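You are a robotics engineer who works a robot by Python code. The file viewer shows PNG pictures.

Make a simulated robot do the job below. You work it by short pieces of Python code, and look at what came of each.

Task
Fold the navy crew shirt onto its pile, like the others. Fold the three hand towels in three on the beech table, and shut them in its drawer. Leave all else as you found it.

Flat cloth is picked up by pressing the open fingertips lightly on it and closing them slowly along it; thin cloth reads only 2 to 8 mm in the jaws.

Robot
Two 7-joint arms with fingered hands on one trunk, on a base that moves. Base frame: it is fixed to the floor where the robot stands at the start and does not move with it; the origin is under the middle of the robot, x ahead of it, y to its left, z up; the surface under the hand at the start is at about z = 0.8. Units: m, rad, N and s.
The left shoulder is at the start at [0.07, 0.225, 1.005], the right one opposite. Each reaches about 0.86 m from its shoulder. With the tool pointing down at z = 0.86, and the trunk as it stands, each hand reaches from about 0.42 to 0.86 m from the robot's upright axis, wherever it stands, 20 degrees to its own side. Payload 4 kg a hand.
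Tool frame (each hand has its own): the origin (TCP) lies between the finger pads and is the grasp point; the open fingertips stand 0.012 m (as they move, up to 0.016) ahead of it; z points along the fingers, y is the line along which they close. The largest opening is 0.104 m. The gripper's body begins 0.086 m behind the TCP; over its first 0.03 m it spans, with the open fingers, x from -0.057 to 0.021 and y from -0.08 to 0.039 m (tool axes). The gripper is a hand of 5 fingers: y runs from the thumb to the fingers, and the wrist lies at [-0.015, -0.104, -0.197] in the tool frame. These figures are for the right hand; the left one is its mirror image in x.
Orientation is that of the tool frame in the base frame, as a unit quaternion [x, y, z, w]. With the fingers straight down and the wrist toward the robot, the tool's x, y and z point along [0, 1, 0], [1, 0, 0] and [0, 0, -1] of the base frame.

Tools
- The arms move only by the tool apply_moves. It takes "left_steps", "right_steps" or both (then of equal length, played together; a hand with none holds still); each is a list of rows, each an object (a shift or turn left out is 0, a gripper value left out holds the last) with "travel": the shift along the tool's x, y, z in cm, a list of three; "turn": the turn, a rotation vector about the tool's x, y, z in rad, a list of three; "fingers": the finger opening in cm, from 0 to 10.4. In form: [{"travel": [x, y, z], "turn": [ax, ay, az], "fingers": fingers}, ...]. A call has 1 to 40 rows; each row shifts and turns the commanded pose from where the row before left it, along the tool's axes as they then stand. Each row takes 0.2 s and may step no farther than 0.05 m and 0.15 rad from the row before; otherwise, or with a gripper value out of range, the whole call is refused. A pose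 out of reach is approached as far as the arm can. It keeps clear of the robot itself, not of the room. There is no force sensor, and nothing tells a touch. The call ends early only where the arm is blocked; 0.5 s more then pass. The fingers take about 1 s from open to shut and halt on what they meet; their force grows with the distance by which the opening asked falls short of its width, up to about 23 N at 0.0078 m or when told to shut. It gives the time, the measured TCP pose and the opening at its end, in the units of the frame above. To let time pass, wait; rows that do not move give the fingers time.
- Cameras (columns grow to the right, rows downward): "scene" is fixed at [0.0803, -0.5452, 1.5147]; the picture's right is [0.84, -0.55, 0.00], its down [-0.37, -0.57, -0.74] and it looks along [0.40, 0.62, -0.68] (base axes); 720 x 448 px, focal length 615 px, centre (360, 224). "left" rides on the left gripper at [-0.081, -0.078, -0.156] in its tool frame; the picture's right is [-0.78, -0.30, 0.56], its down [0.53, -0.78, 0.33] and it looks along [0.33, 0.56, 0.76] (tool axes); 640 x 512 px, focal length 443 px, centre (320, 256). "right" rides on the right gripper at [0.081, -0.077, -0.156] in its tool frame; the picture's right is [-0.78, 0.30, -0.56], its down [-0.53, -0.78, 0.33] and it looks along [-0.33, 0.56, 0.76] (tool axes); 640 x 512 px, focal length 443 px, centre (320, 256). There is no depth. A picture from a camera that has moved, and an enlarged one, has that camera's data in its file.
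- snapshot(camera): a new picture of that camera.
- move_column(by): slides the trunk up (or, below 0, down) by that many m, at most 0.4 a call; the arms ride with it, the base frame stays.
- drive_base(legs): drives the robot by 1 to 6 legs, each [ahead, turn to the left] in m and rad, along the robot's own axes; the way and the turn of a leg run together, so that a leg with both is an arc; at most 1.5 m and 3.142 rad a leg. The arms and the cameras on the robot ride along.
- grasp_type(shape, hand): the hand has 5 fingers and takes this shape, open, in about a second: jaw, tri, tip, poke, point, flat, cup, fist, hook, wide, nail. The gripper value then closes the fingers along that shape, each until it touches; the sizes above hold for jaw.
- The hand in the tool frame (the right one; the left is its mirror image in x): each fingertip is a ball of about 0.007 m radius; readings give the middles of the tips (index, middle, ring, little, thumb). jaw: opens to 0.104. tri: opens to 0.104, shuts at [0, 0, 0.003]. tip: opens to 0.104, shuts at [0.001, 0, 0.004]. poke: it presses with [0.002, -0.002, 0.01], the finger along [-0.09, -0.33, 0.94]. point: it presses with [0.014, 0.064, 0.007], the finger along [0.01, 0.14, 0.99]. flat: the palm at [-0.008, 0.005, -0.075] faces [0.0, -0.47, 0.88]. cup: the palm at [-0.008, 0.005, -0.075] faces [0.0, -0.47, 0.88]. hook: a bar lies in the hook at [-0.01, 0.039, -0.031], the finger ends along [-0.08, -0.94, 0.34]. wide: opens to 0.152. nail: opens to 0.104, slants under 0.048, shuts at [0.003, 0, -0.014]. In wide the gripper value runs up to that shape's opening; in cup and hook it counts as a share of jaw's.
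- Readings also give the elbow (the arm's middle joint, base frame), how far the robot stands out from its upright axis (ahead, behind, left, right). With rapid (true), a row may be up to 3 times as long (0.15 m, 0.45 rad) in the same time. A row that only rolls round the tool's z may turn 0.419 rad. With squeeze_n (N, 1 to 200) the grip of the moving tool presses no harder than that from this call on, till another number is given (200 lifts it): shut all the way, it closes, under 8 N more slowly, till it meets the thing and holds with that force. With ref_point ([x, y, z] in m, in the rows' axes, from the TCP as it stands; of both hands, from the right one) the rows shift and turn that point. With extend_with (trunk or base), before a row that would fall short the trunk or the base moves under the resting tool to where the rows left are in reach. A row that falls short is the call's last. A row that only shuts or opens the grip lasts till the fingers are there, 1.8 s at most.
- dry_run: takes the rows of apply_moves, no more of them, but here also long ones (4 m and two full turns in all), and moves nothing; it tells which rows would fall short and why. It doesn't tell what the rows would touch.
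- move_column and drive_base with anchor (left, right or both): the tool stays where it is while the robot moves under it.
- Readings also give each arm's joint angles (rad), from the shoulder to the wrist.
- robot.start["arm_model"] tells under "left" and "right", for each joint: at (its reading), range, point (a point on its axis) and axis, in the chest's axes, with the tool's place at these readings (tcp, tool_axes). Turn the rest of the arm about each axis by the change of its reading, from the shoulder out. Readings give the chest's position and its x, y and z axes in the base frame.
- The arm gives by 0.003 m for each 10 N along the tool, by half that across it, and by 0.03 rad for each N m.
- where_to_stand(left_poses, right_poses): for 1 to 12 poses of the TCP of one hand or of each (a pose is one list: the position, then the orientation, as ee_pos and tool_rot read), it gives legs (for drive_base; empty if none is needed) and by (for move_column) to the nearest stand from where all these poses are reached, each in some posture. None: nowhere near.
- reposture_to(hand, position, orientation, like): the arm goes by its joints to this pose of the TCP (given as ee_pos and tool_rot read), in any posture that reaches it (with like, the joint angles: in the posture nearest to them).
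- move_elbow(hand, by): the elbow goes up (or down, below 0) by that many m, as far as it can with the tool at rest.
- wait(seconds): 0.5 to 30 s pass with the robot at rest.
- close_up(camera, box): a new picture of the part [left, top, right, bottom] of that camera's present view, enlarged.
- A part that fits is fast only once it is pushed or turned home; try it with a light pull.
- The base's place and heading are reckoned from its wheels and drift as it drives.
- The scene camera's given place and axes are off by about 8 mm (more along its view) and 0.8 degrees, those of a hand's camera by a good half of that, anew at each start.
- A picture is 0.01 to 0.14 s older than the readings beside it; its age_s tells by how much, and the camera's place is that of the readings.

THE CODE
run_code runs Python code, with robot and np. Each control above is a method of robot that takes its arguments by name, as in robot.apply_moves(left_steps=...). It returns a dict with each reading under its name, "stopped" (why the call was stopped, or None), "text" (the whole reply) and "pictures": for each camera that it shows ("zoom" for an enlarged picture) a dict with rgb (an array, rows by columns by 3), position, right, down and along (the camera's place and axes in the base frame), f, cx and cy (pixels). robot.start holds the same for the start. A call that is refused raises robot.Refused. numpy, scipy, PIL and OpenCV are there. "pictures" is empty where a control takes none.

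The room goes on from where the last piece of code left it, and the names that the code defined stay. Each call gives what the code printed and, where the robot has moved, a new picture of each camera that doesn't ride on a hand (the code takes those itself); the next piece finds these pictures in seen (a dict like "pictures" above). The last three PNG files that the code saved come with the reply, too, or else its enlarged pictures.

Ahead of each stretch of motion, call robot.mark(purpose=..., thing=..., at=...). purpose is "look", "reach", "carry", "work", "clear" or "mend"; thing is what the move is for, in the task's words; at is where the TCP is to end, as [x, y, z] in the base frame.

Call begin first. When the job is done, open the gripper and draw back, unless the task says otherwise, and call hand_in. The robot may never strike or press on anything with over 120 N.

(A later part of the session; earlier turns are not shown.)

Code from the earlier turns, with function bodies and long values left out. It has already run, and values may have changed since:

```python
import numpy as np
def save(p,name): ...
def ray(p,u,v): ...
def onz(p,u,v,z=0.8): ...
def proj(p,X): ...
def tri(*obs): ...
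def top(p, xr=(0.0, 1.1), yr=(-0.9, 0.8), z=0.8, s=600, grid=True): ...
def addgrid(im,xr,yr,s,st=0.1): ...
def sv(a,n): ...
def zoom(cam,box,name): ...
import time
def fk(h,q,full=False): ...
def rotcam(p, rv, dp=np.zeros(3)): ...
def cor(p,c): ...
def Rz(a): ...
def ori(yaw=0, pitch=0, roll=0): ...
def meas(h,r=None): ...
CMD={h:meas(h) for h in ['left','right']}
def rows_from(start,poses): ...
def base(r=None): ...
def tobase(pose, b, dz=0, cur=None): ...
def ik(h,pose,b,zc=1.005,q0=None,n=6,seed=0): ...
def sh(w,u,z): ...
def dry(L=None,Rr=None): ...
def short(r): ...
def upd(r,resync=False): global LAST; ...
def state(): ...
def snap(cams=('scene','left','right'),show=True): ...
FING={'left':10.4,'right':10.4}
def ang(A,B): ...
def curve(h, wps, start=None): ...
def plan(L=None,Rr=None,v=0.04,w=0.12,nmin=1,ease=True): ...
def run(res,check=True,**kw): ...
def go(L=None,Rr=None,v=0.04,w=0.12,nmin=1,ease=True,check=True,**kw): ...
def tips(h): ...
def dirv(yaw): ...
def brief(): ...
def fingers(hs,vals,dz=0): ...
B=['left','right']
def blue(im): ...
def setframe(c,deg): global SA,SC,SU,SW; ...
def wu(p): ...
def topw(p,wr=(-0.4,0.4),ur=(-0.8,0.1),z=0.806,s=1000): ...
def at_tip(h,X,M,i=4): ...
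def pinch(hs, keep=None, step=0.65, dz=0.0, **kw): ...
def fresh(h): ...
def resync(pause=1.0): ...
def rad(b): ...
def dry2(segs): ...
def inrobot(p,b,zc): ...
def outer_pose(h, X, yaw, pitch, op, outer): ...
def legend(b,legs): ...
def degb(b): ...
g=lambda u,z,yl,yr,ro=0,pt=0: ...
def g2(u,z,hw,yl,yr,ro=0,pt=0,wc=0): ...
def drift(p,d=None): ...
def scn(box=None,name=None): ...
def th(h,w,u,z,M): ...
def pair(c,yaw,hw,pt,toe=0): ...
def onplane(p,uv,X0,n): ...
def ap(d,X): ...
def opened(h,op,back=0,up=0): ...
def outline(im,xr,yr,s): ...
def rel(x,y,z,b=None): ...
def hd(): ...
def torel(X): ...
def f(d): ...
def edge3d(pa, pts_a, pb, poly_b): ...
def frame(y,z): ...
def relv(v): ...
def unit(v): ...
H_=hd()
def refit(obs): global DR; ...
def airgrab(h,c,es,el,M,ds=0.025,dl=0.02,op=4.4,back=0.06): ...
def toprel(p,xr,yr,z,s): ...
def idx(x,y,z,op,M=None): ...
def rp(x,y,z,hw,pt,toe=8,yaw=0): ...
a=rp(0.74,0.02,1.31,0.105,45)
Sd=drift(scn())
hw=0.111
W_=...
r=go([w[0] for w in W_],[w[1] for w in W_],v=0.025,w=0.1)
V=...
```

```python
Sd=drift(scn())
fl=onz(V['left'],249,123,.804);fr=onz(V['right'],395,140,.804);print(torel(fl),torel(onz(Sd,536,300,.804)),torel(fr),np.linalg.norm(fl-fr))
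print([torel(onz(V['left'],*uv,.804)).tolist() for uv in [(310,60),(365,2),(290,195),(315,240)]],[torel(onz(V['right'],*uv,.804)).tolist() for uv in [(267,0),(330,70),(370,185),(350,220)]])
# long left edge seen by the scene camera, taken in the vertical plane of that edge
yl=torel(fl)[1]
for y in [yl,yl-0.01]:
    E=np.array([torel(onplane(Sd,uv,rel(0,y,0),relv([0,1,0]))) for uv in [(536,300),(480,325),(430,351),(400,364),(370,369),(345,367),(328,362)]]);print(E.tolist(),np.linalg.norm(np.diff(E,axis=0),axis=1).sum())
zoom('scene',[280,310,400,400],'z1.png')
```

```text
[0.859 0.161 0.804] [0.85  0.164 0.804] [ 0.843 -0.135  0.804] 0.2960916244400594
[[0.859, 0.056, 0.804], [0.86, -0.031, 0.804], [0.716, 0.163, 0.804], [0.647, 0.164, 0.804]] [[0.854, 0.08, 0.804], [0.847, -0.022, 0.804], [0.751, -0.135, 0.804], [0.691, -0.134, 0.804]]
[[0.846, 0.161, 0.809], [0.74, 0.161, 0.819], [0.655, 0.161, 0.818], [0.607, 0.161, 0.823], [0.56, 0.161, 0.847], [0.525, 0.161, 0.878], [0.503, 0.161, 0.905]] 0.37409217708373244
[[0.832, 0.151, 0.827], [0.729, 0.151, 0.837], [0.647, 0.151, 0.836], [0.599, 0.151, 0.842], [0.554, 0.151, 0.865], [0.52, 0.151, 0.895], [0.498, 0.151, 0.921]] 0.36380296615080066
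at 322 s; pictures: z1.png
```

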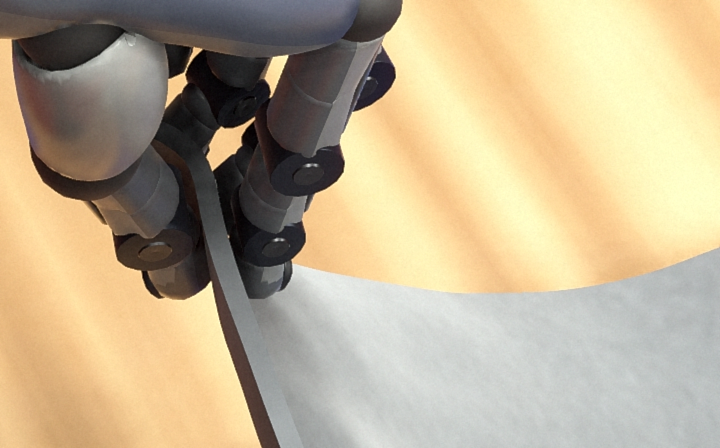

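```python
W_=[rp(0.412,0.02,0.945,hw,-12)]
r=go([w[0] for w in W_],[w[1] for w in W_],v=0.02,w=0.1);state()
if r:
    V=snap(('left','right'));Sd=drift(scn())
```

```text
left pos [ 0.2392 -0.192   0.9459] err [-0.   2.2  0.9] rerr [0.002 0.004 0.004] w 0.0 q [ 1.68  0.85 -1.49  2.3   1.32 -1.54  1.31] elb [0.139, 0.139, 1.135]
right pos [ 0.2307 -0.4152  0.9449] err [ 0.4  0.8 -0.1] rerr [ 0.002 -0.002  0.001] w 0.0 q [ 1.63  0.7  -1.44  2.26  1.28 -1.6   1.4 ] elb [0.138, -0.744, 1.126]
base [-0.1777, -0.3086, -0.04] chest [-0.1791, -0.3083, 1.1071] t 322.9
at 324 s; pictures: scene, left.png, right.png
```

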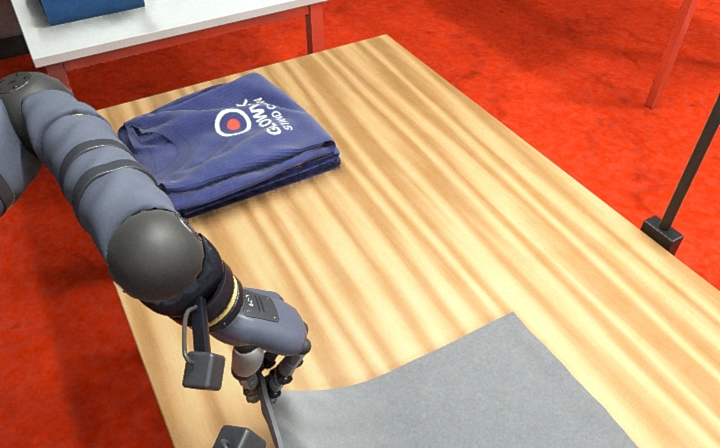

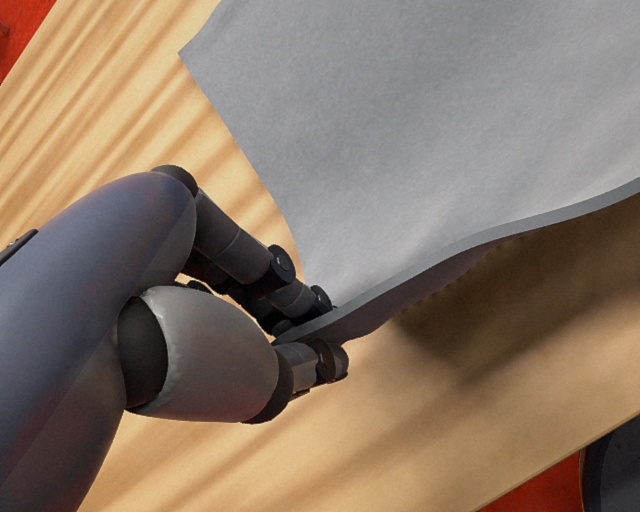

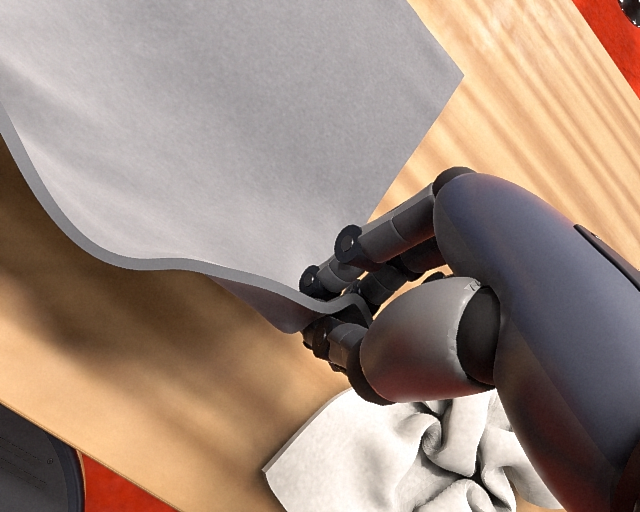

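```python
fl=onz(V['left'],177,53,.804);fr=onz(V['right'],464,74,.804);print(torel(fl),torel(onz(Sd,513,312,.804)),torel(fr))
E=np.array([torel(onplane(Sd,uv,rel(0,0.164,0),relv([0,1,0]))) for uv in [(513,312),(470,334),(420,360),(380,377),(340,387),(305,390),(281,390)]]);print(E.tolist(),np.linalg.norm(np.diff(E,axis=0),axis=1).sum(),np.linalg.norm((E[-1]-torel(CMD['left'][0]))[[0,2]]))
xf=(torel(fl)[0]+torel(fr)[0])/2;yc=(torel(fl)[1]+torel(fr)[1])/2
LT=0.478
xn=xf-2*LT/3+0.002;xe=xn+LT/3-0.010;print(xf,yc,xn,xe)
robot.mark(purpose='work',thing='grey hand towel (fold the near third over)',at=rel(xe-0.025,yc+hw,0.83).tolist())
W_=[rp(xn-0.015,0.018,0.945,hw,-16),rp(xn+0.05,0.017,0.915,hw,-26),rp(xe-0.045,0.016,0.868,hw,-38),rp(xe-0.027,0.016,0.832,hw,-46)]
r=go([w[0] for w in W_],[w[1] for w in W_],v=0.02,w=0.1);state()
if r:
    V=snap(('left','right'));Sd=drift(scn())
```

```text
[0.818 0.165 0.804] [0.805 0.163 0.804] [ 0.798 -0.134  0.804]
[[0.806, 0.164, 0.803], [0.727, 0.164, 0.803], [0.642, 0.164, 0.803], [0.578, 0.164, 0.811], [0.518, 0.164, 0.835], [0.472, 0.164, 0.866], [0.442, 0.164, 0.89]] 0.38700949809003427 0.0626498204307083
0.808 0.0155 0.4913333333333334 0.6406666666666667
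left pos [ 0.4399 -0.2045  0.8317] err [-0.7  1.7 -0.3] rerr [0.001 0.001 0.004] w 0.0 q [ 1.48  0.13 -1.57  0.57  1.58 -1.64  0.31] elb [0.228, -0.076, 1.071]
right pos [ 0.4316 -0.4265  0.8314] err [-0.1  1.6 -0.6] rerr [ 0.002 -0.003 -0.001] w 0.0 q [ 1.47  0.04 -1.54  0.5   1.55 -1.64  0.32] elb [0.211, -0.543, 1.069]
base [-0.1777, -0.3086, -0.04] chest [-0.179, -0.3083, 1.103] t 327.4
at 327 s; pictures: scene, left.png, right.png
```

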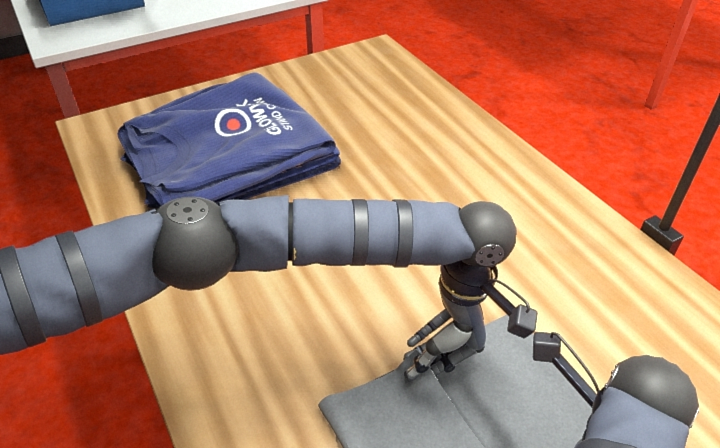

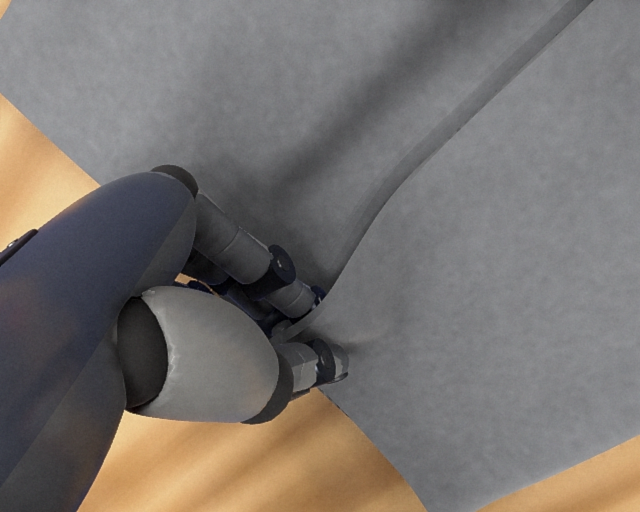

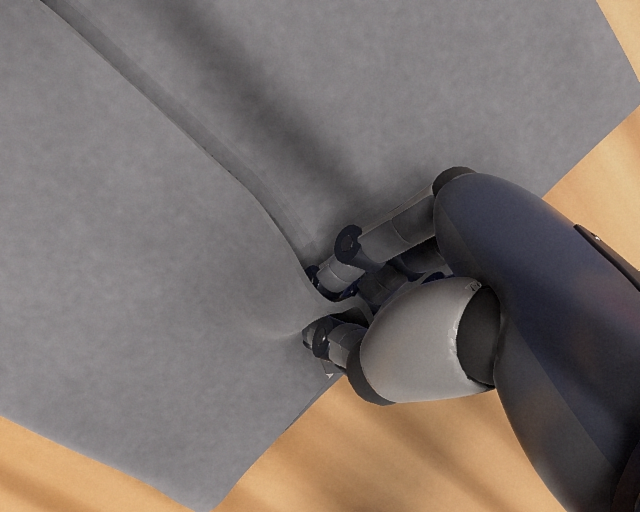

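```python
print('fold',[torel(onz(V['left'],*uv,.808)).tolist() for uv in [(478,509),(639,437)]],[torel(onz(V['right'],*uv,.808)).tolist() for uv in [(0,416),(198,510)]],torel(onz(Sd,319,403,.808)))
print('far',torel(onz(Sd,511,315,.804)),[torel(onz(V['right'],*uv,.804)).tolist() for uv in [(596,0),(639,75)]],torel(onz(V['left'],10,20,.804)))
print('flap edge',torel(onz(V['left'],590,5,.816)),torel(onz(V['right'],45,5,.816)))
a=toprel(V['left'],(0.42,0.88),(-0.2,0.24),0.806,1200);b=toprel(V['right'],(0.42,0.88),(-0.2,0.24),0.806,1200);sv(np.hstack([a,b]),'t1.png')
```

```text
fold [[0.48, 0.15, 0.808], [0.474, 0.064, 0.808]] [[0.486, -0.022, 0.808], [0.493, -0.13, 0.808]] [0.491 0.172 0.808]
far [0.799 0.161 0.804] [[0.799, -0.083, 0.804], [0.799, -0.124, 0.804]] [0.805 0.136 0.804]
flap edge [ 0.637 -0.022  0.816] [0.637 0.059 0.816]
at 327 s; pictures: t1.png
```

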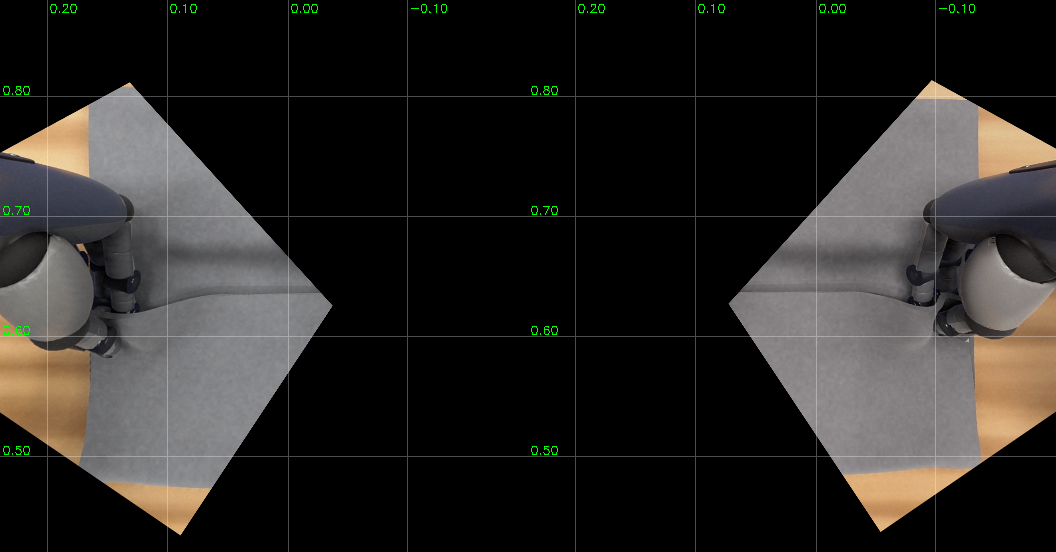

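```python
state(); brief()
P=snap(['scene','left','right'],True)
print(CMD, FING)
import inspect
```

```text
left pos [ 0.4399 -0.2045  0.8317] err [-0.7  1.7 -0.3] rerr [0.001 0.001 0.004] w 0.0 q [ 1.48  0.13 -1.57  0.57  1.58 -1.64  0.31] elb [0.228, -0.076, 1.071]
right pos [ 0.4316 -0.4265  0.8314] err [-0.1  1.6 -0.6] rerr [ 0.002 -0.003 -0.001] w 0.0 q [ 1.47  0.04 -1.54  0.5   1.55 -1.64  0.32] elb [0.211, -0.543, 1.069]
base [-0.1777, -0.3086, -0.04] chest [-0.179, -0.3083, 1.103] t 327.4
l cmdz 0.8320 err [-0.7  1.7 -0.3] rerr [1. 1. 4.] w 0.0000 tipz [0.8179 0.8177 0.8256 0.8283] tooltipz [ 5.   5.6 -0.9  3.8]
r cmdz 0.8320 err [-0.1  1.6 -0.6] rerr [ 2. -3. -1.] w 0.0000 tipz [0.8173 0.8169 0.8241 0.8234] tooltipz [ 3.9  3.  -0.3  1.3]
{'left': (array([ 0.44055444, -0.20624171,  0.832     ]), array([[ 1.78661938e-01,  6.83481679e-01, -7.07765997e-01],
       [ 9.83910520e-01, -1.24109011e-01,  1.28518643e-01],
       [ 5.55111512e-17, -7.19339800e-01, -6.94658370e-01]])), 'right': (array([ 0.43167681, -0.42806413,  0.832     ]), array([[-9.94616166e-02,  6.91213837e-01, -7.15772882e-01],
       [ 9.95041400e-01,  6.90918445e-02, -7.15466994e-02],
       [-1.11022302e-16, -7.19339800e-01, -6.94658370e-01]]))} {'left': 0.0, 'right': 0.0}
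at 327 s; pictures: scene.png, left.png, right.png
```

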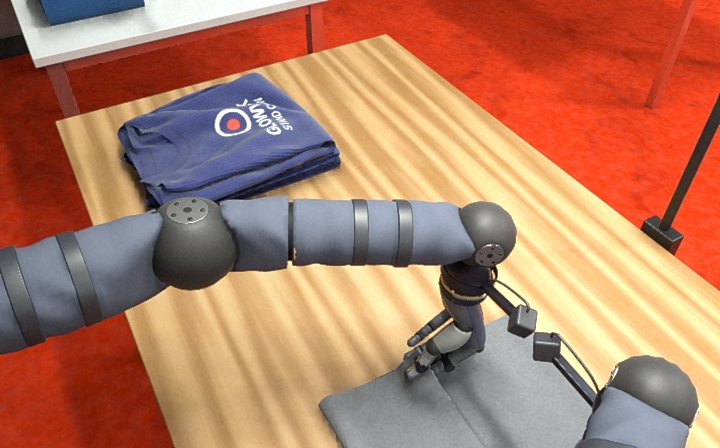

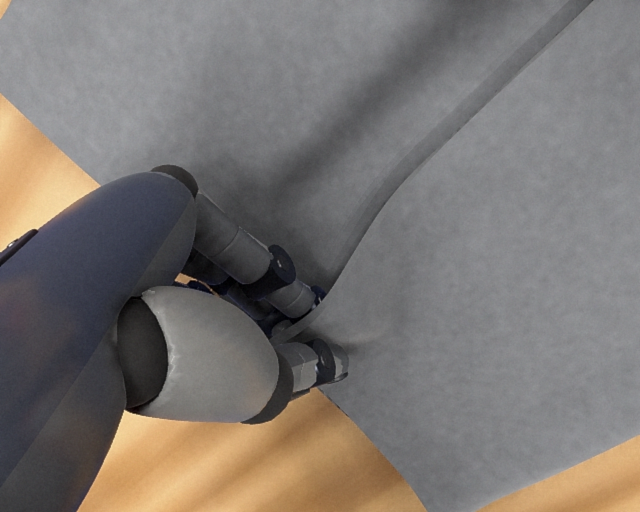

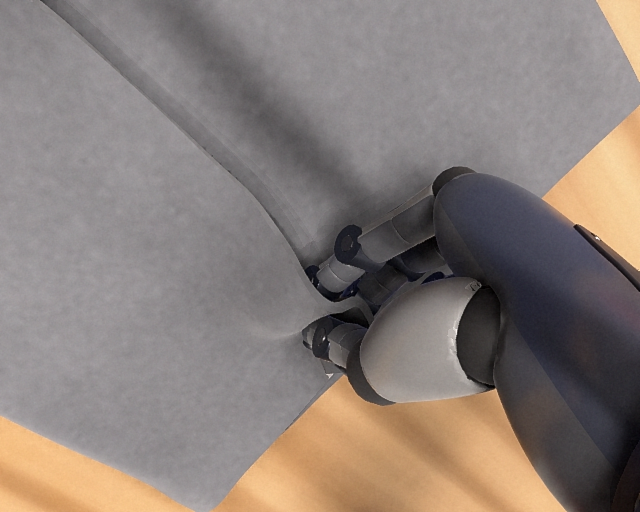

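```python
yc=0.016
robot.mark(purpose='clear',thing='grey hand towel',at=list(rel(0.66,yc,0.85)))
res={}
W={}
for i,h in enumerate(B):
    p,M=CMD[h]
    p1=p-M[:,1]*0.0095
    W[h]=[(p1,M,2.4)]
r=go(W['left'],W['right'],nmin=2,ease=False)
a=rp(0.652,yc,0.842,0.111,-42); b=rp(0.70,yc,0.862,0.114,-25,6); c=rp(0.765,yc,0.862,0.118,-3,4)
robot.mark(purpose='reach',thing='far corners of the grey hand towel',at=list(rel(0.765,yc,0.862)))
r=go([(*a[0],2.4),(*b[0],3.5),(*c[0],5.0)],[(*a[1],2.4),(*b[1],3.5),(*c[1],5.0)],v=0.025)
state();brief()
P=snap(['left','right'],True)
```

```text
DRY: left hand would fall short: row 2 (row 2: the arm is stretched; short by 0.011 m and 0.017 rad; another posture of the arm reaches the last pose; with extend_with the robot looks for a place from which the rows are in reach)
right hand would fall short: row 2 (row 2: the arm is stretched; short by 0.019 m and 0.035 rad; another posture of the arm reaches the last pose; with extend_with the robot looks for a place from which the rows are in reach)
left pos [ 0.434  -0.2032  0.8387] err [-0.1  1.9 -0.1] rerr [-0.    -0.001  0.006] w 0.0253 q [ 1.48  0.17 -1.56  0.66  1.58 -1.65  0.35] elb [0.228, -0.062, 1.074]
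right pos [ 0.4244 -0.4271  0.8393] err [-0.7  1.6  0.5] rerr [ 0.002 -0.006 -0.002] w 0.0236 q [ 1.48  0.1  -1.53  0.62  1.55 -1.65  0.38] elb [0.21, -0.561, 1.072]
base [-0.1777, -0.3086, -0.04] chest [-0.1791, -0.3082, 1.103] t 328.9
l cmdz 0.8388 err [-0.1  1.9 -0.1] rerr [-0. -1.  6.] w 0.0253 tipz [0.8156 0.8154 0.8183 0.8442] tooltipz [ 3.8  3.6 -0.3  3. ]
r cmdz 0.8388 err [-0.7  1.6  0.5] rerr [ 2. -6. -2.] w 0.0236 tipz [0.8156 0.8156 0.8182 0.8446] tooltipz [ 4.3  4.3 -0.4  2.9]
at 329 s; pictures: scene, left.png, right.png
```

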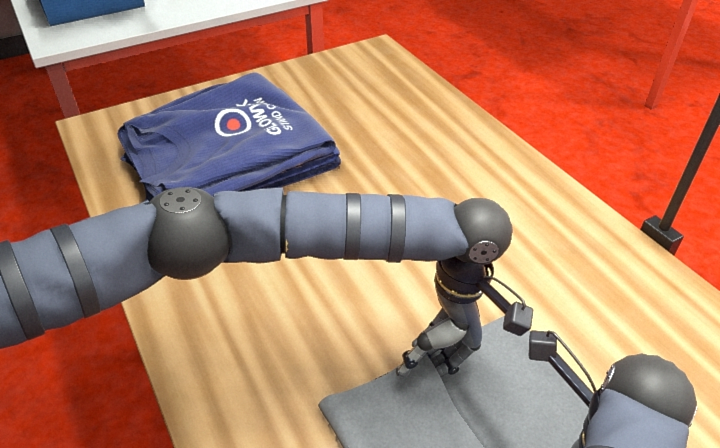

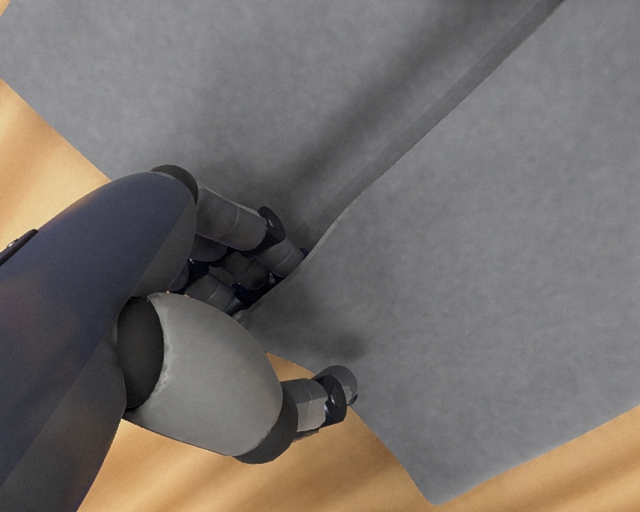

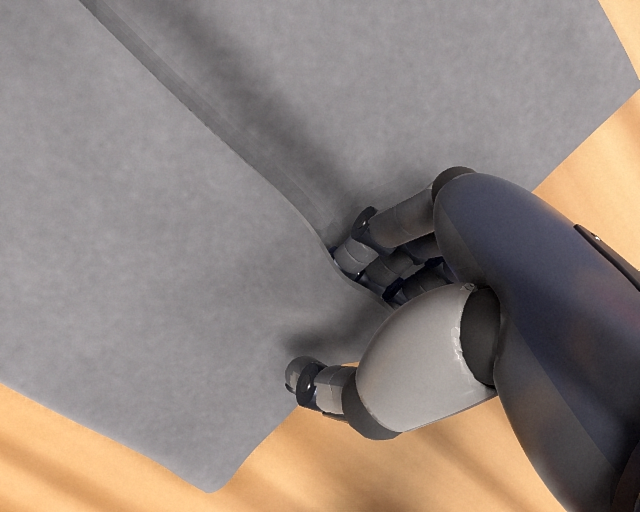

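```python
a=rp(0.630,yc,0.8325,0.111,-39); a2=rp(0.662,yc,0.836,0.112,-30); b=rp(0.71,yc,0.856,0.114,-17,6); c=rp(0.765,yc,0.862,0.118,-3,4)
robot.mark(purpose='reach',thing='far corners of the grey hand towel',at=list(rel(0.765,yc,0.862)))
r=go([(*a[0],2.4),(*a2[0],2.4),(*b[0],3.5),(*c[0],5.0)],[(*a[1],2.4),(*a2[1],2.4),(*b[1],3.5),(*c[1],5.0)],v=0.025)
state();brief()
P=snap(['left','right'],True)
```

```text
left pos [ 0.5913 -0.2038  0.861 ] err [-0.7  1.5 -1. ] rerr [ 0.002  0.008 -0.002] w 0.0483 q [ 1.5   0.25 -1.56  0.75  1.26 -0.99  0.52] elb [0.225, -0.0369, 1.082]
right pos [ 0.5824 -0.4399  0.8622] err [-0.2  1.2  0.2] rerr [ 0.002 -0.    -0.004] w 0.0475 q [ 1.51  0.18 -1.57  0.72  1.23 -1.    0.57] elb [0.208, -0.589, 1.082]
base [-0.1777, -0.3086, -0.04] chest [-0.1792, -0.3086, 1.103] t 331.5
l cmdz 0.8620 err [-0.7  1.5 -1. ] rerr [ 2.  8. -2.] w 0.0483 tipz [0.8483 0.8485 0.8524 0.8528] tooltipz [ 3.8  3.6 -0.3  3.1]
r cmdz 0.8620 err [-0.2  1.2  0.2] rerr [ 2. -0. -4.] w 0.0475 tipz [0.85   0.8487 0.8534 0.8544] tooltipz [3.5 4.8 0.1 2.5]
at 331 s; pictures: scene, left.png, right.png
```

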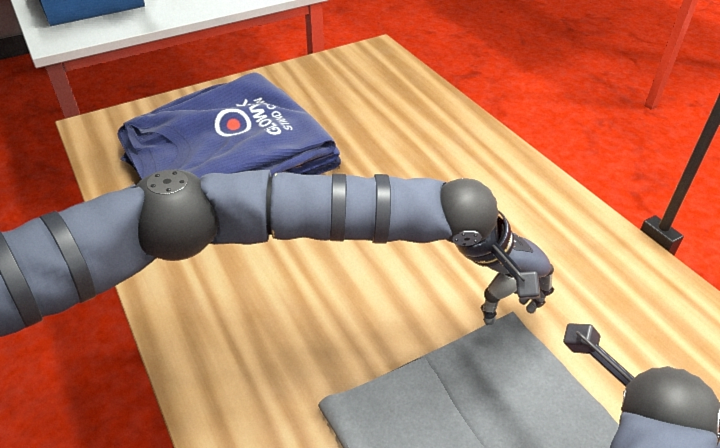

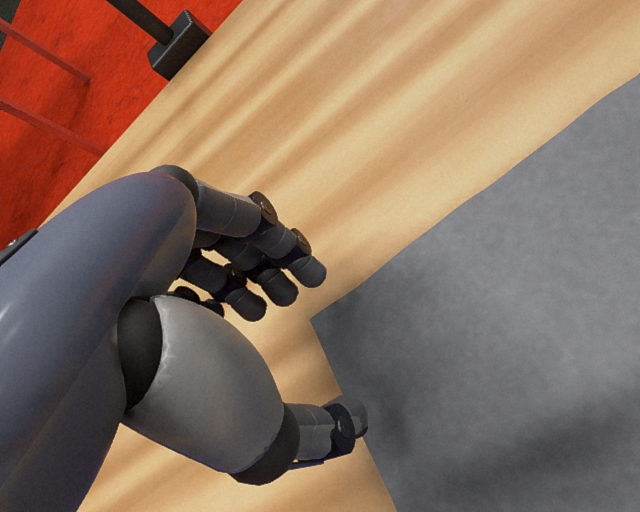

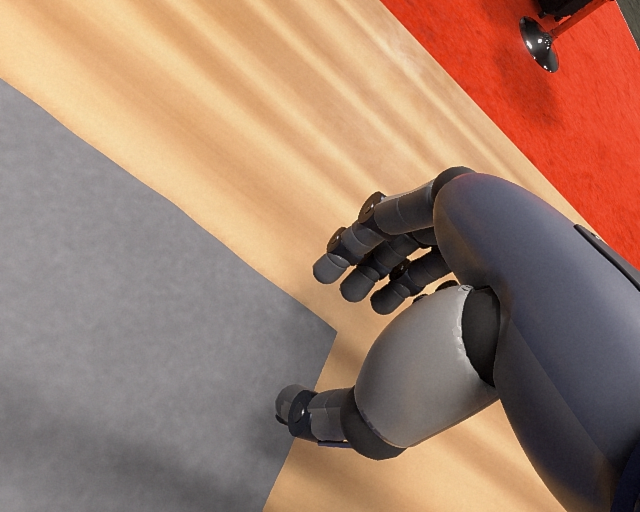

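```python
for h,pts in (('left',[(310,319),(400,252),(520,165),(638,73),(340,392),(397,510)]),('right',[(337,332),(250,267),(170,202),(2,80),(315,388),(263,510)])):
    for uv in pts: print(h,uv,np.round(torel(onz(P[h],*uv,0.804)),4))
S=drift(seen['scene']) if 'scene' in seen else None
for uv in [(319,404),(331,393),(421,359),(512,312),(466,420),(340,446),(617,432)]: print(uv,np.round(torel(onz(S,*uv,0.806)),4))
```

```text
left (310, 319) [0.804 0.164 0.804]
left (400, 252) [0.805 0.097 0.804]
left (520, 165) [0.804 0.023 0.804]
left (638, 73) [ 0.806 -0.04   0.804]
left (340, 392) [0.758 0.166 0.804]
left (397, 510) [0.697 0.163 0.804]
right (337, 332) [ 0.803 -0.138  0.804]
right (250, 267) [ 0.804 -0.072  0.804]
right (170, 202) [ 0.807 -0.018  0.804]
right (2, 80) [0.807 0.073 0.804]
right (315, 388) [ 0.766 -0.139  0.804]
right (263, 510) [ 0.702 -0.138  0.804]
(319, 404) [0.503 0.179 0.806]
(331, 393) [0.524 0.185 0.806]
(421, 359) [0.656 0.17  0.806]
(512, 312) [0.819 0.17  0.806]
(466, 420) [0.653 0.065 0.806]
(340, 446) [0.498 0.115 0.806]
(617, 432) [ 0.805 -0.043  0.806]
at 331 s; pictures: none, as the robot has not moved
```

```python
yc=0.013;W={}
for h,s in (('left',1),('right',-1)):
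    p,M=outer_pose(h,rel(0.814,yc+s*0.120,0.8058),hd()-s*3,-1.5,4.2,'fingers')
    W[h]=[(p+[0,0,0.012],M,4.2),(p,M,4.2)]
    print(torel(p))
robot.mark(purpose='reach',thing='far corners of the grey hand towel',at=list(W['left'][-1][0]))
r=go(W['left'],W['right'],v=0.02)
brief()
P=snap(['left','right'],True)
```

```text
[0.786 0.132 0.811]
[ 0.786 -0.106  0.811]
l cmdz 0.8107 err [-0.6  2.   3. ] rerr [3. 3. 0.] w 0.0424 tipz [0.8015 0.8016 0.8064 0.8043] tooltipz [ 4.4  4.3 -0.5  3.3]
r cmdz 0.8107 err [-1.1  1.4  3.5] rerr [ 4. -2. -4.] w 0.0418 tipz [0.8025 0.8028 0.806  0.8045] tooltipz [4.1 3.7 0.4 3.4]
at 333 s; pictures: scene, left.png, right.png
```

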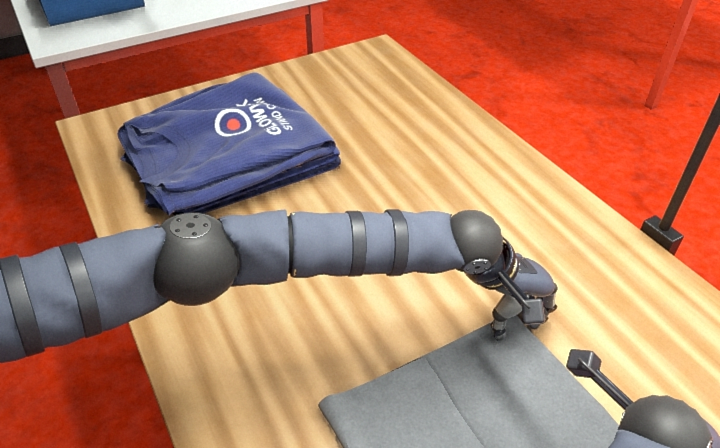

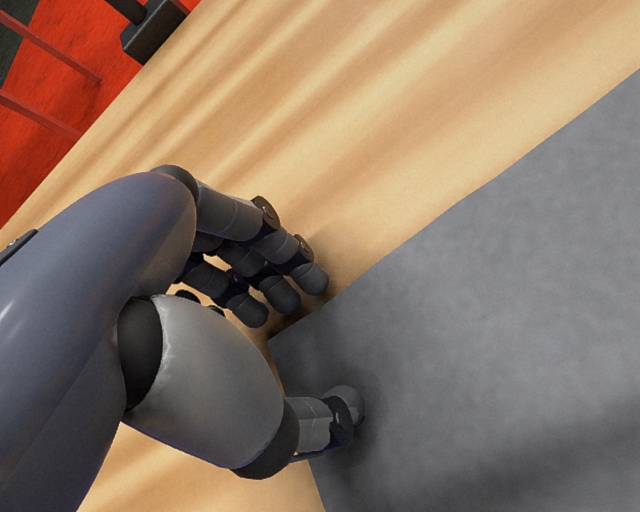

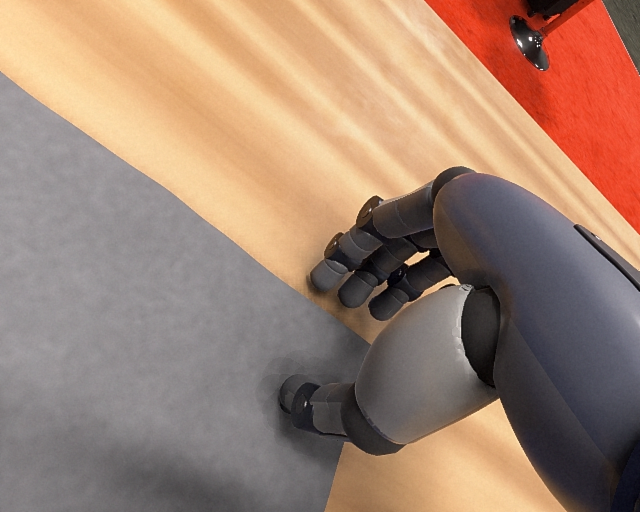

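```python
robot.mark(purpose='work',thing='pinch far corners of the grey hand towel',at=list(CMD['left'][0]))
r=pinch(B,keep={'left':-0.8,'right':-0.8})
brief()
P=snap(['left','right'],True)
```

```text
l cmdz 0.8107 err [0.1 0.7 3.3] rerr [ 0.  1. -2.] w 0.0085 tipz [0.8024 0.8032 0.8055 0.8084] tooltipz [ 4.3  3.5  1.3 -1.4]
r cmdz 0.8107 err [-0.6  2.5  2.5] rerr [ 4. -2. -4.] w 0.0027 tipz [0.8024 0.8031 0.8061 0.8053] tooltipz [ 3.6  2.9 -0.1  1.1]
at 335 s; pictures: scene, left.png, right.png
```

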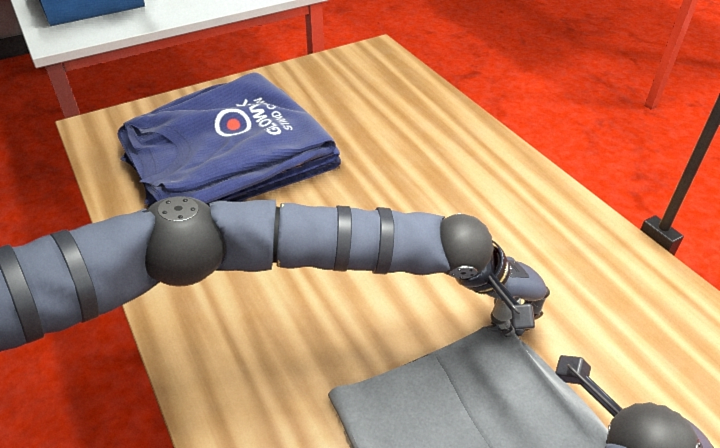

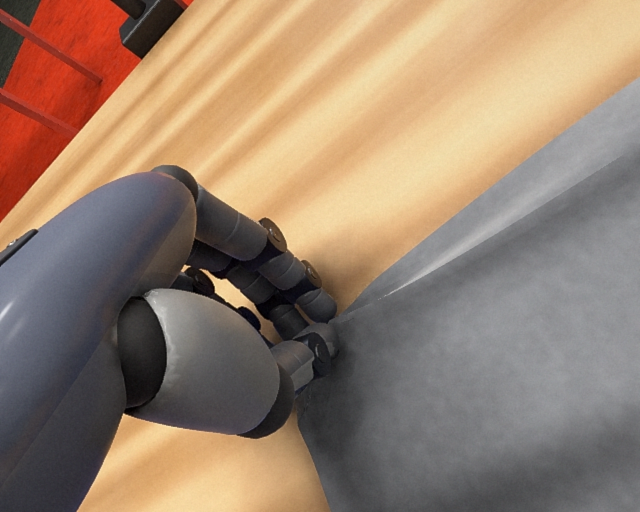

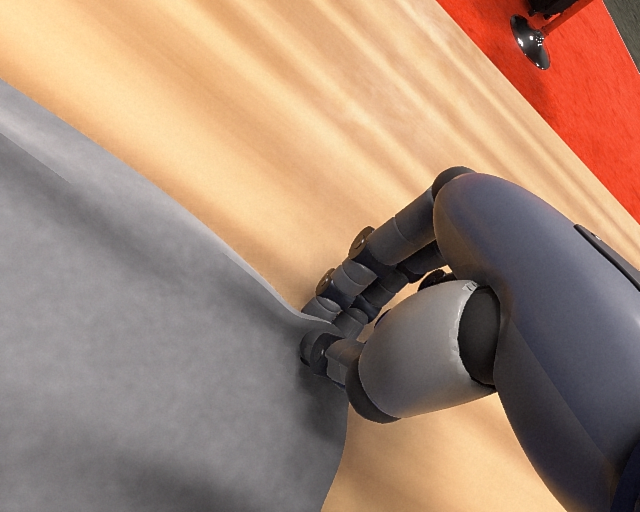

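```python
zoom('left',[220,220,440,440],'zl.png');zoom('right',[240,230,440,430],'zr.png');S=scn([300,280,640,448],'zs.png')
print([torel(CMD[h][0]) for h in B])
```

```text
[array([0.772, 0.133, 0.811]), array([ 0.772, -0.107,  0.811])]
at 335 s; pictures: zl.png, zr.png, zs.png
```

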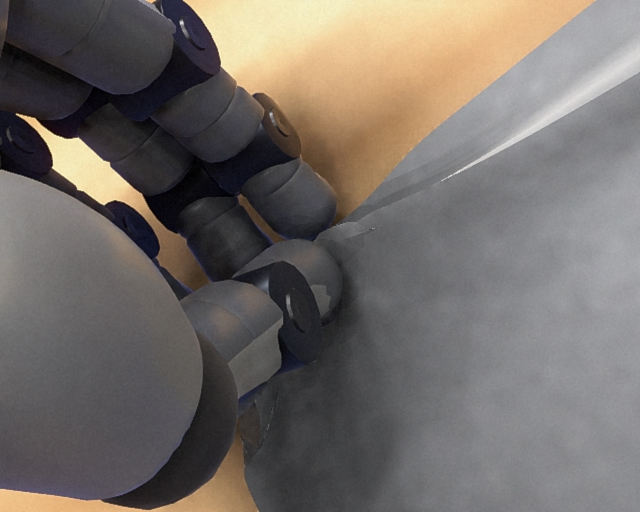

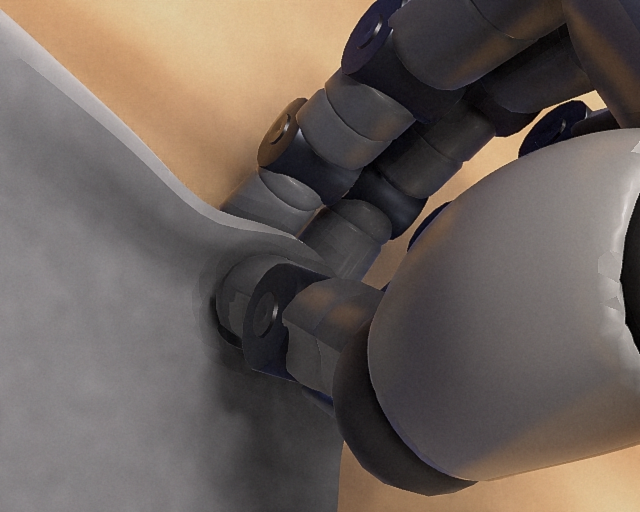

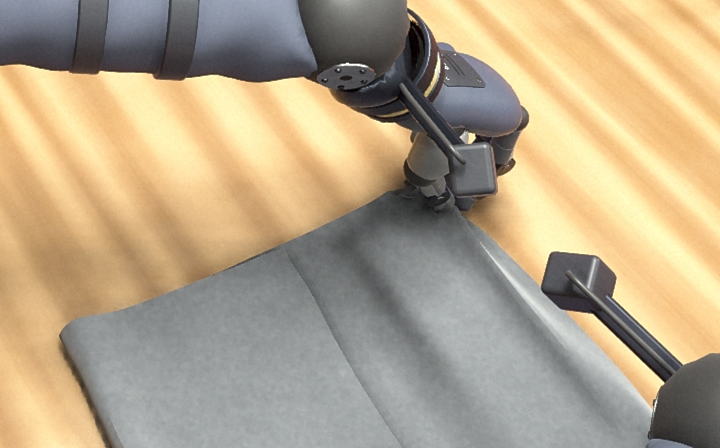

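```python
yc=0.013
wp=[rp(0.765,yc,0.845,0.119,0,3),rp(0.735,yc,0.89,0.118,5,4),rp(0.68,yc,0.925,0.118,12,5)]
robot.mark(purpose='work',thing='fold the far third of the grey hand towel',at=list(rel(0.68,yc,0.925)))
r=go([w[0] for w in wp],[w[1] for w in wp],v=0.025)
brief()
P=snap(['left','right'],True)
```

```text
l cmdz 0.9250 err [-0.5  2.3  0.4] rerr [0. 1. 3.] w 0.0000 tipz [0.9155 0.9154 0.9195 0.9194] tooltipz [ 3.6  3.9 -0.6  0. ]
r cmdz 0.9250 err [-1.   1.1  0.7] rerr [ 1.  3. -3.] w 0.0008 tipz [0.9159 0.9154 0.9189 0.9161] tooltipz [ 4.4  4.4 -0.4  1.1]
at 337 s; pictures: scene, left.png, right.png
```

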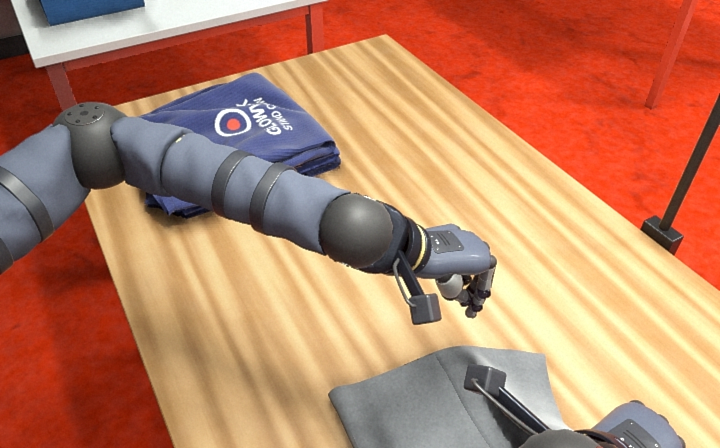

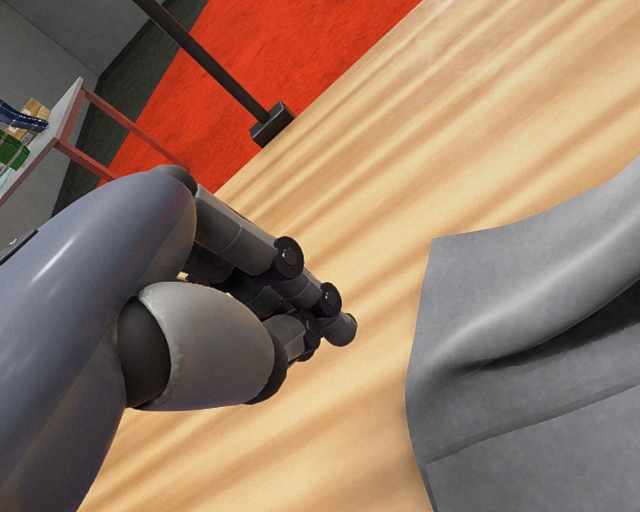

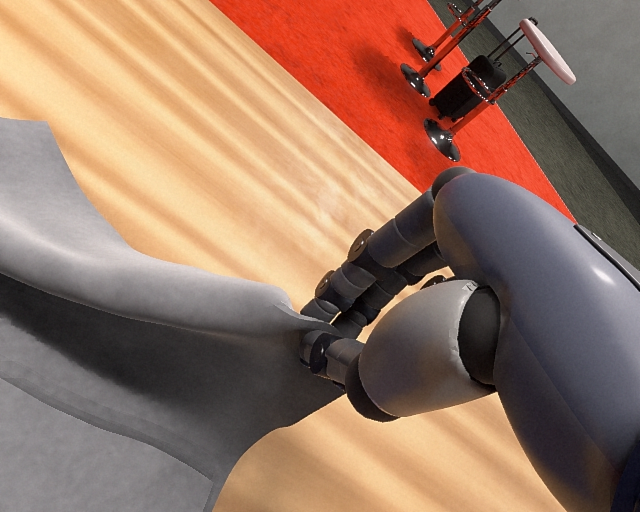

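```python
for uv in [(432,239),(470,232),(510,222),(560,205),(420,310),(406,400),(420,465),(437,510)]: print(uv,np.round(torel(onz(P['left'],*uv,0.804)),4))
print(torel(onz(P['right'],48,121,0.804)))
print(torel(tri((P['left'],432,239),(P['right'],48,121))[0]) if isinstance(tri((P['left'],432,239),(P['right'],48,121)),tuple) else torel(tri((P['left'],432,239),(P['right'],48,121))))
S=scn([300,280,640,448],'zs.png')
sv(toprel(P['left'],(0.45,0.9),(-0.2,0.25),0.804,1500),'t.png')
```

```text
(432, 239) [0.797 0.081 0.804]
(470, 232) [0.781 0.056 0.804]
(510, 222) [0.767 0.032 0.804]
(560, 205) [0.755 0.003 0.804]
(420, 310) [0.749 0.115 0.804]
(406, 400) [0.698 0.152 0.804]
(420, 465) [0.66  0.16  0.804]
(437, 510) [0.635 0.16  0.804]
[0.8   0.08  0.804]
[0.801 0.081 0.801]
at 337 s; pictures: zs.png, t.png
```

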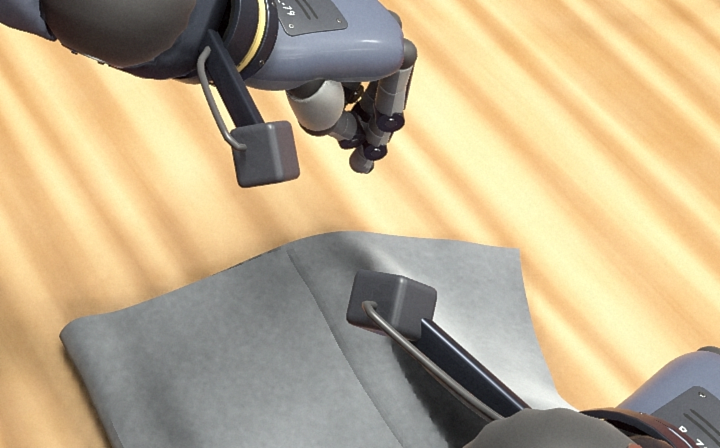

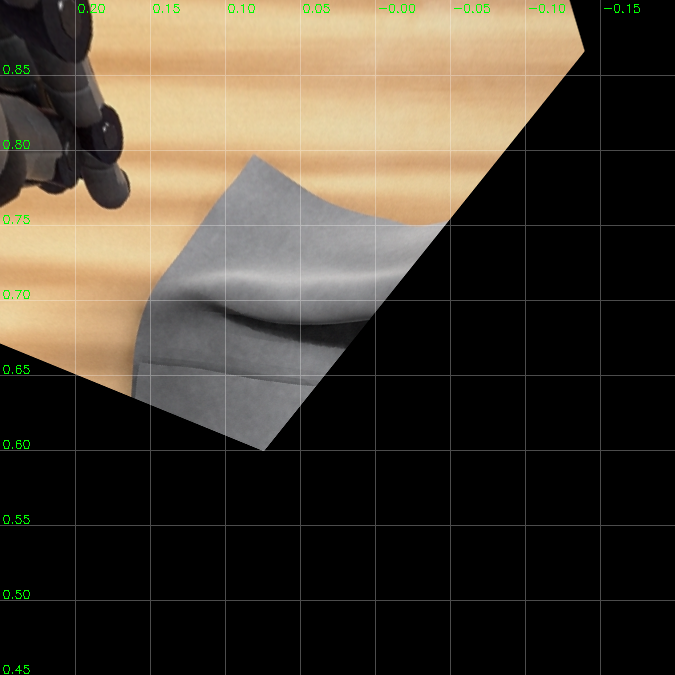

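```python
p,M=outer_pose('left',rel(0.791,0.051,0.8058),hd()-33,-0.3,5.0,'fingers')
print(torel(p))
mid=(rel(0.735,0.095,0.87),ori(hd()-24,4),5.0)
robot.mark(purpose='mend',thing='far left corner of the grey hand towel',at=list(p))
r=go([mid,(p+[0,0,0.016],M,5.0),(p,M,5.0)],None,v=0.025)
brief()
P=snap(['left'],True)
```

```text
[0.763 0.066 0.81 ]
l cmdz 0.8102 err [-1.3  1.4  3.6] rerr [-1.  6.  6.] w 0.0492 tipz [0.8024 0.8031 0.8066 0.8042] tooltipz [ 4.1  3.4 -0.2  2.9]
r cmdz 0.9250 err [-1.6  1.3  1.3] rerr [ 1.  3. -3.] w 0.0008 tipz [0.9165 0.916  0.9195 0.9167] tooltipz [ 4.4  4.4 -0.4  1.1]
at 340 s; pictures: scene, left.png
```

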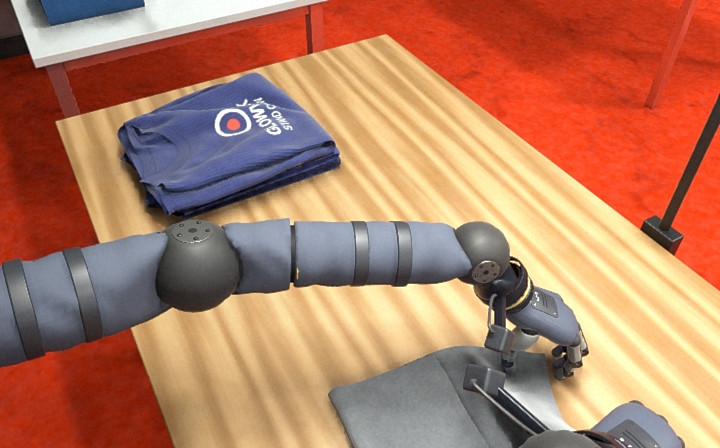

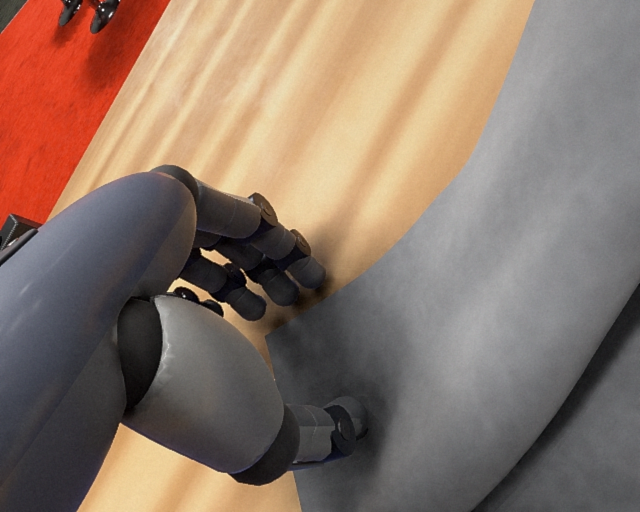

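```python
r=pinch(['left'],keep={'left':-0.8})
brief()
P=snap(['left'],False);zoom('left',[220,220,440,440],'zl.png')
```

```text
l cmdz 0.8102 err [0.4 0.5 4.7] rerr [-3.  0.  4.] w 0.0003 tipz [0.8026 0.8028 0.8079 0.8052] tooltipz [ 5.3  5.1 -0.1  2.8]
r cmdz 0.9250 err [-1.2  1.1  1. ] rerr [ 1.  3. -3.] w 0.0008 tipz [0.9162 0.9157 0.9192 0.9164] tooltipz [ 4.4  4.4 -0.4  1.1]
at 343 s; pictures: scene, zl.png
```

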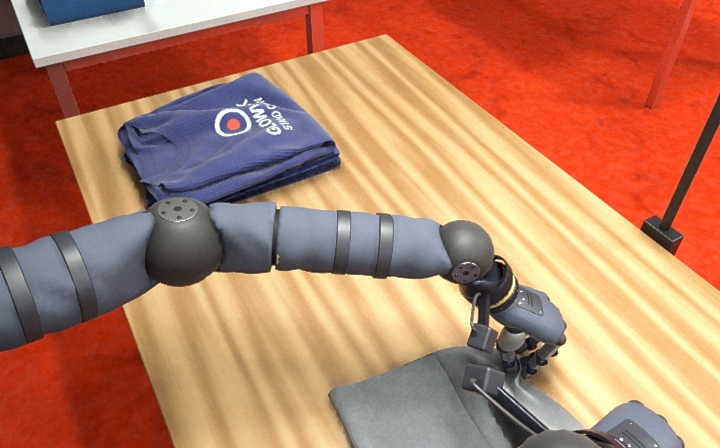

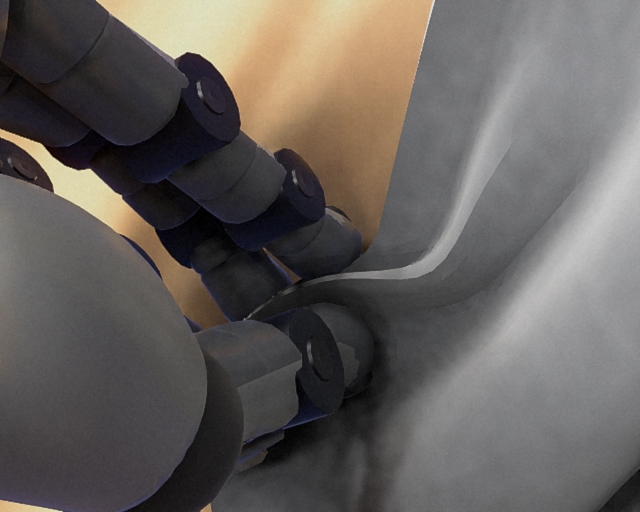

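```python
a=rp(0.68,yc,0.918,0.118,12,5)[0]
robot.mark(purpose='work',thing='fold the far third of the grey hand towel',at=list(a[0]))
p,M=CMD['left']
r=go([(p+relv([-0.008,0.006,0.03]),ori(hd()-28,2)),(rel(0.71,0.11,0.888),ori(hd()-14,8)),a],None,v=0.025)
brief()
P=snap(['left','right'],True)
```

```text
l cmdz 0.9180 err [ 0.1  1.8 -0.1] rerr [-6.  5.  1.] w 0.0000 tipz [0.9087 0.906  0.9108 0.9054] tooltipz [ 3.3  5.8 -0.1  3.1]
r cmdz 0.9250 err [-0.4  1.6  0.5] rerr [ 1.  3. -3.] w 0.0008 tipz [0.9157 0.9152 0.9187 0.9159] tooltipz [ 4.4  4.4 -0.4  1.1]
at 345 s; pictures: scene, left.png, right.png
```

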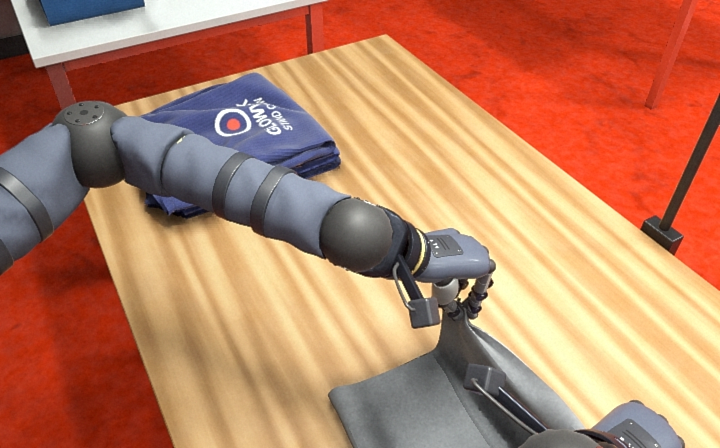

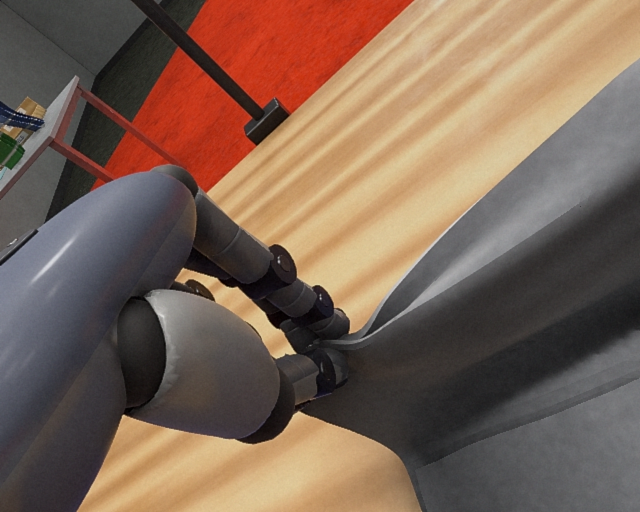

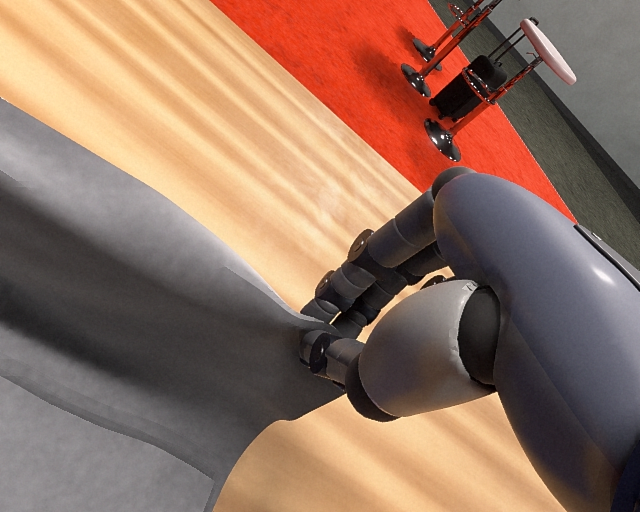

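```python
print(torel(onz(P['right'],212,478,0.808)),torel(onz(P['left'],420,466,0.808)))
def rp2(xl,xr,y,zl,zr,hw,pt,toe): return (rp(xl,y,zl,hw,pt,toe)[0],rp(xr,y,zr,hw,pt,toe)[1])
wp=[rp2(0.635,0.628,yc,0.918,0.925,0.12,22,5),rp2(0.59,0.58,yc,0.895,0.90,0.12,34,5),rp2(0.56,0.547,yc,0.865,0.868,0.12,42,5)]
robot.mark(purpose='work',thing='fold the far third of the grey hand towel',at=list(rel(0.55,yc,0.866)))
r=go([w[0] for w in wp],[w[1] for w in wp],v=0.025)
brief()
P=snap(['left','right'],True)
```

```text
[ 0.651 -0.127  0.808] [0.655 0.155 0.808]
l cmdz 0.8650 err [-1.   1.7 -0.2] rerr [-2.  3.  5.] w 0.0000 tipz [0.8566 0.8568 0.858  0.8479] tooltipz [ 5.   5.1 -0.1  3.1]
r cmdz 0.8680 err [-0.9  1.8  0.5] rerr [ 4. -1.  1.] w 0.0008 tipz [0.8646 0.8626 0.8612 0.8559] tooltipz [ 3.7  3.8 -0.4  1.1]
at 347 s; pictures: scene, left.png, right.png
```

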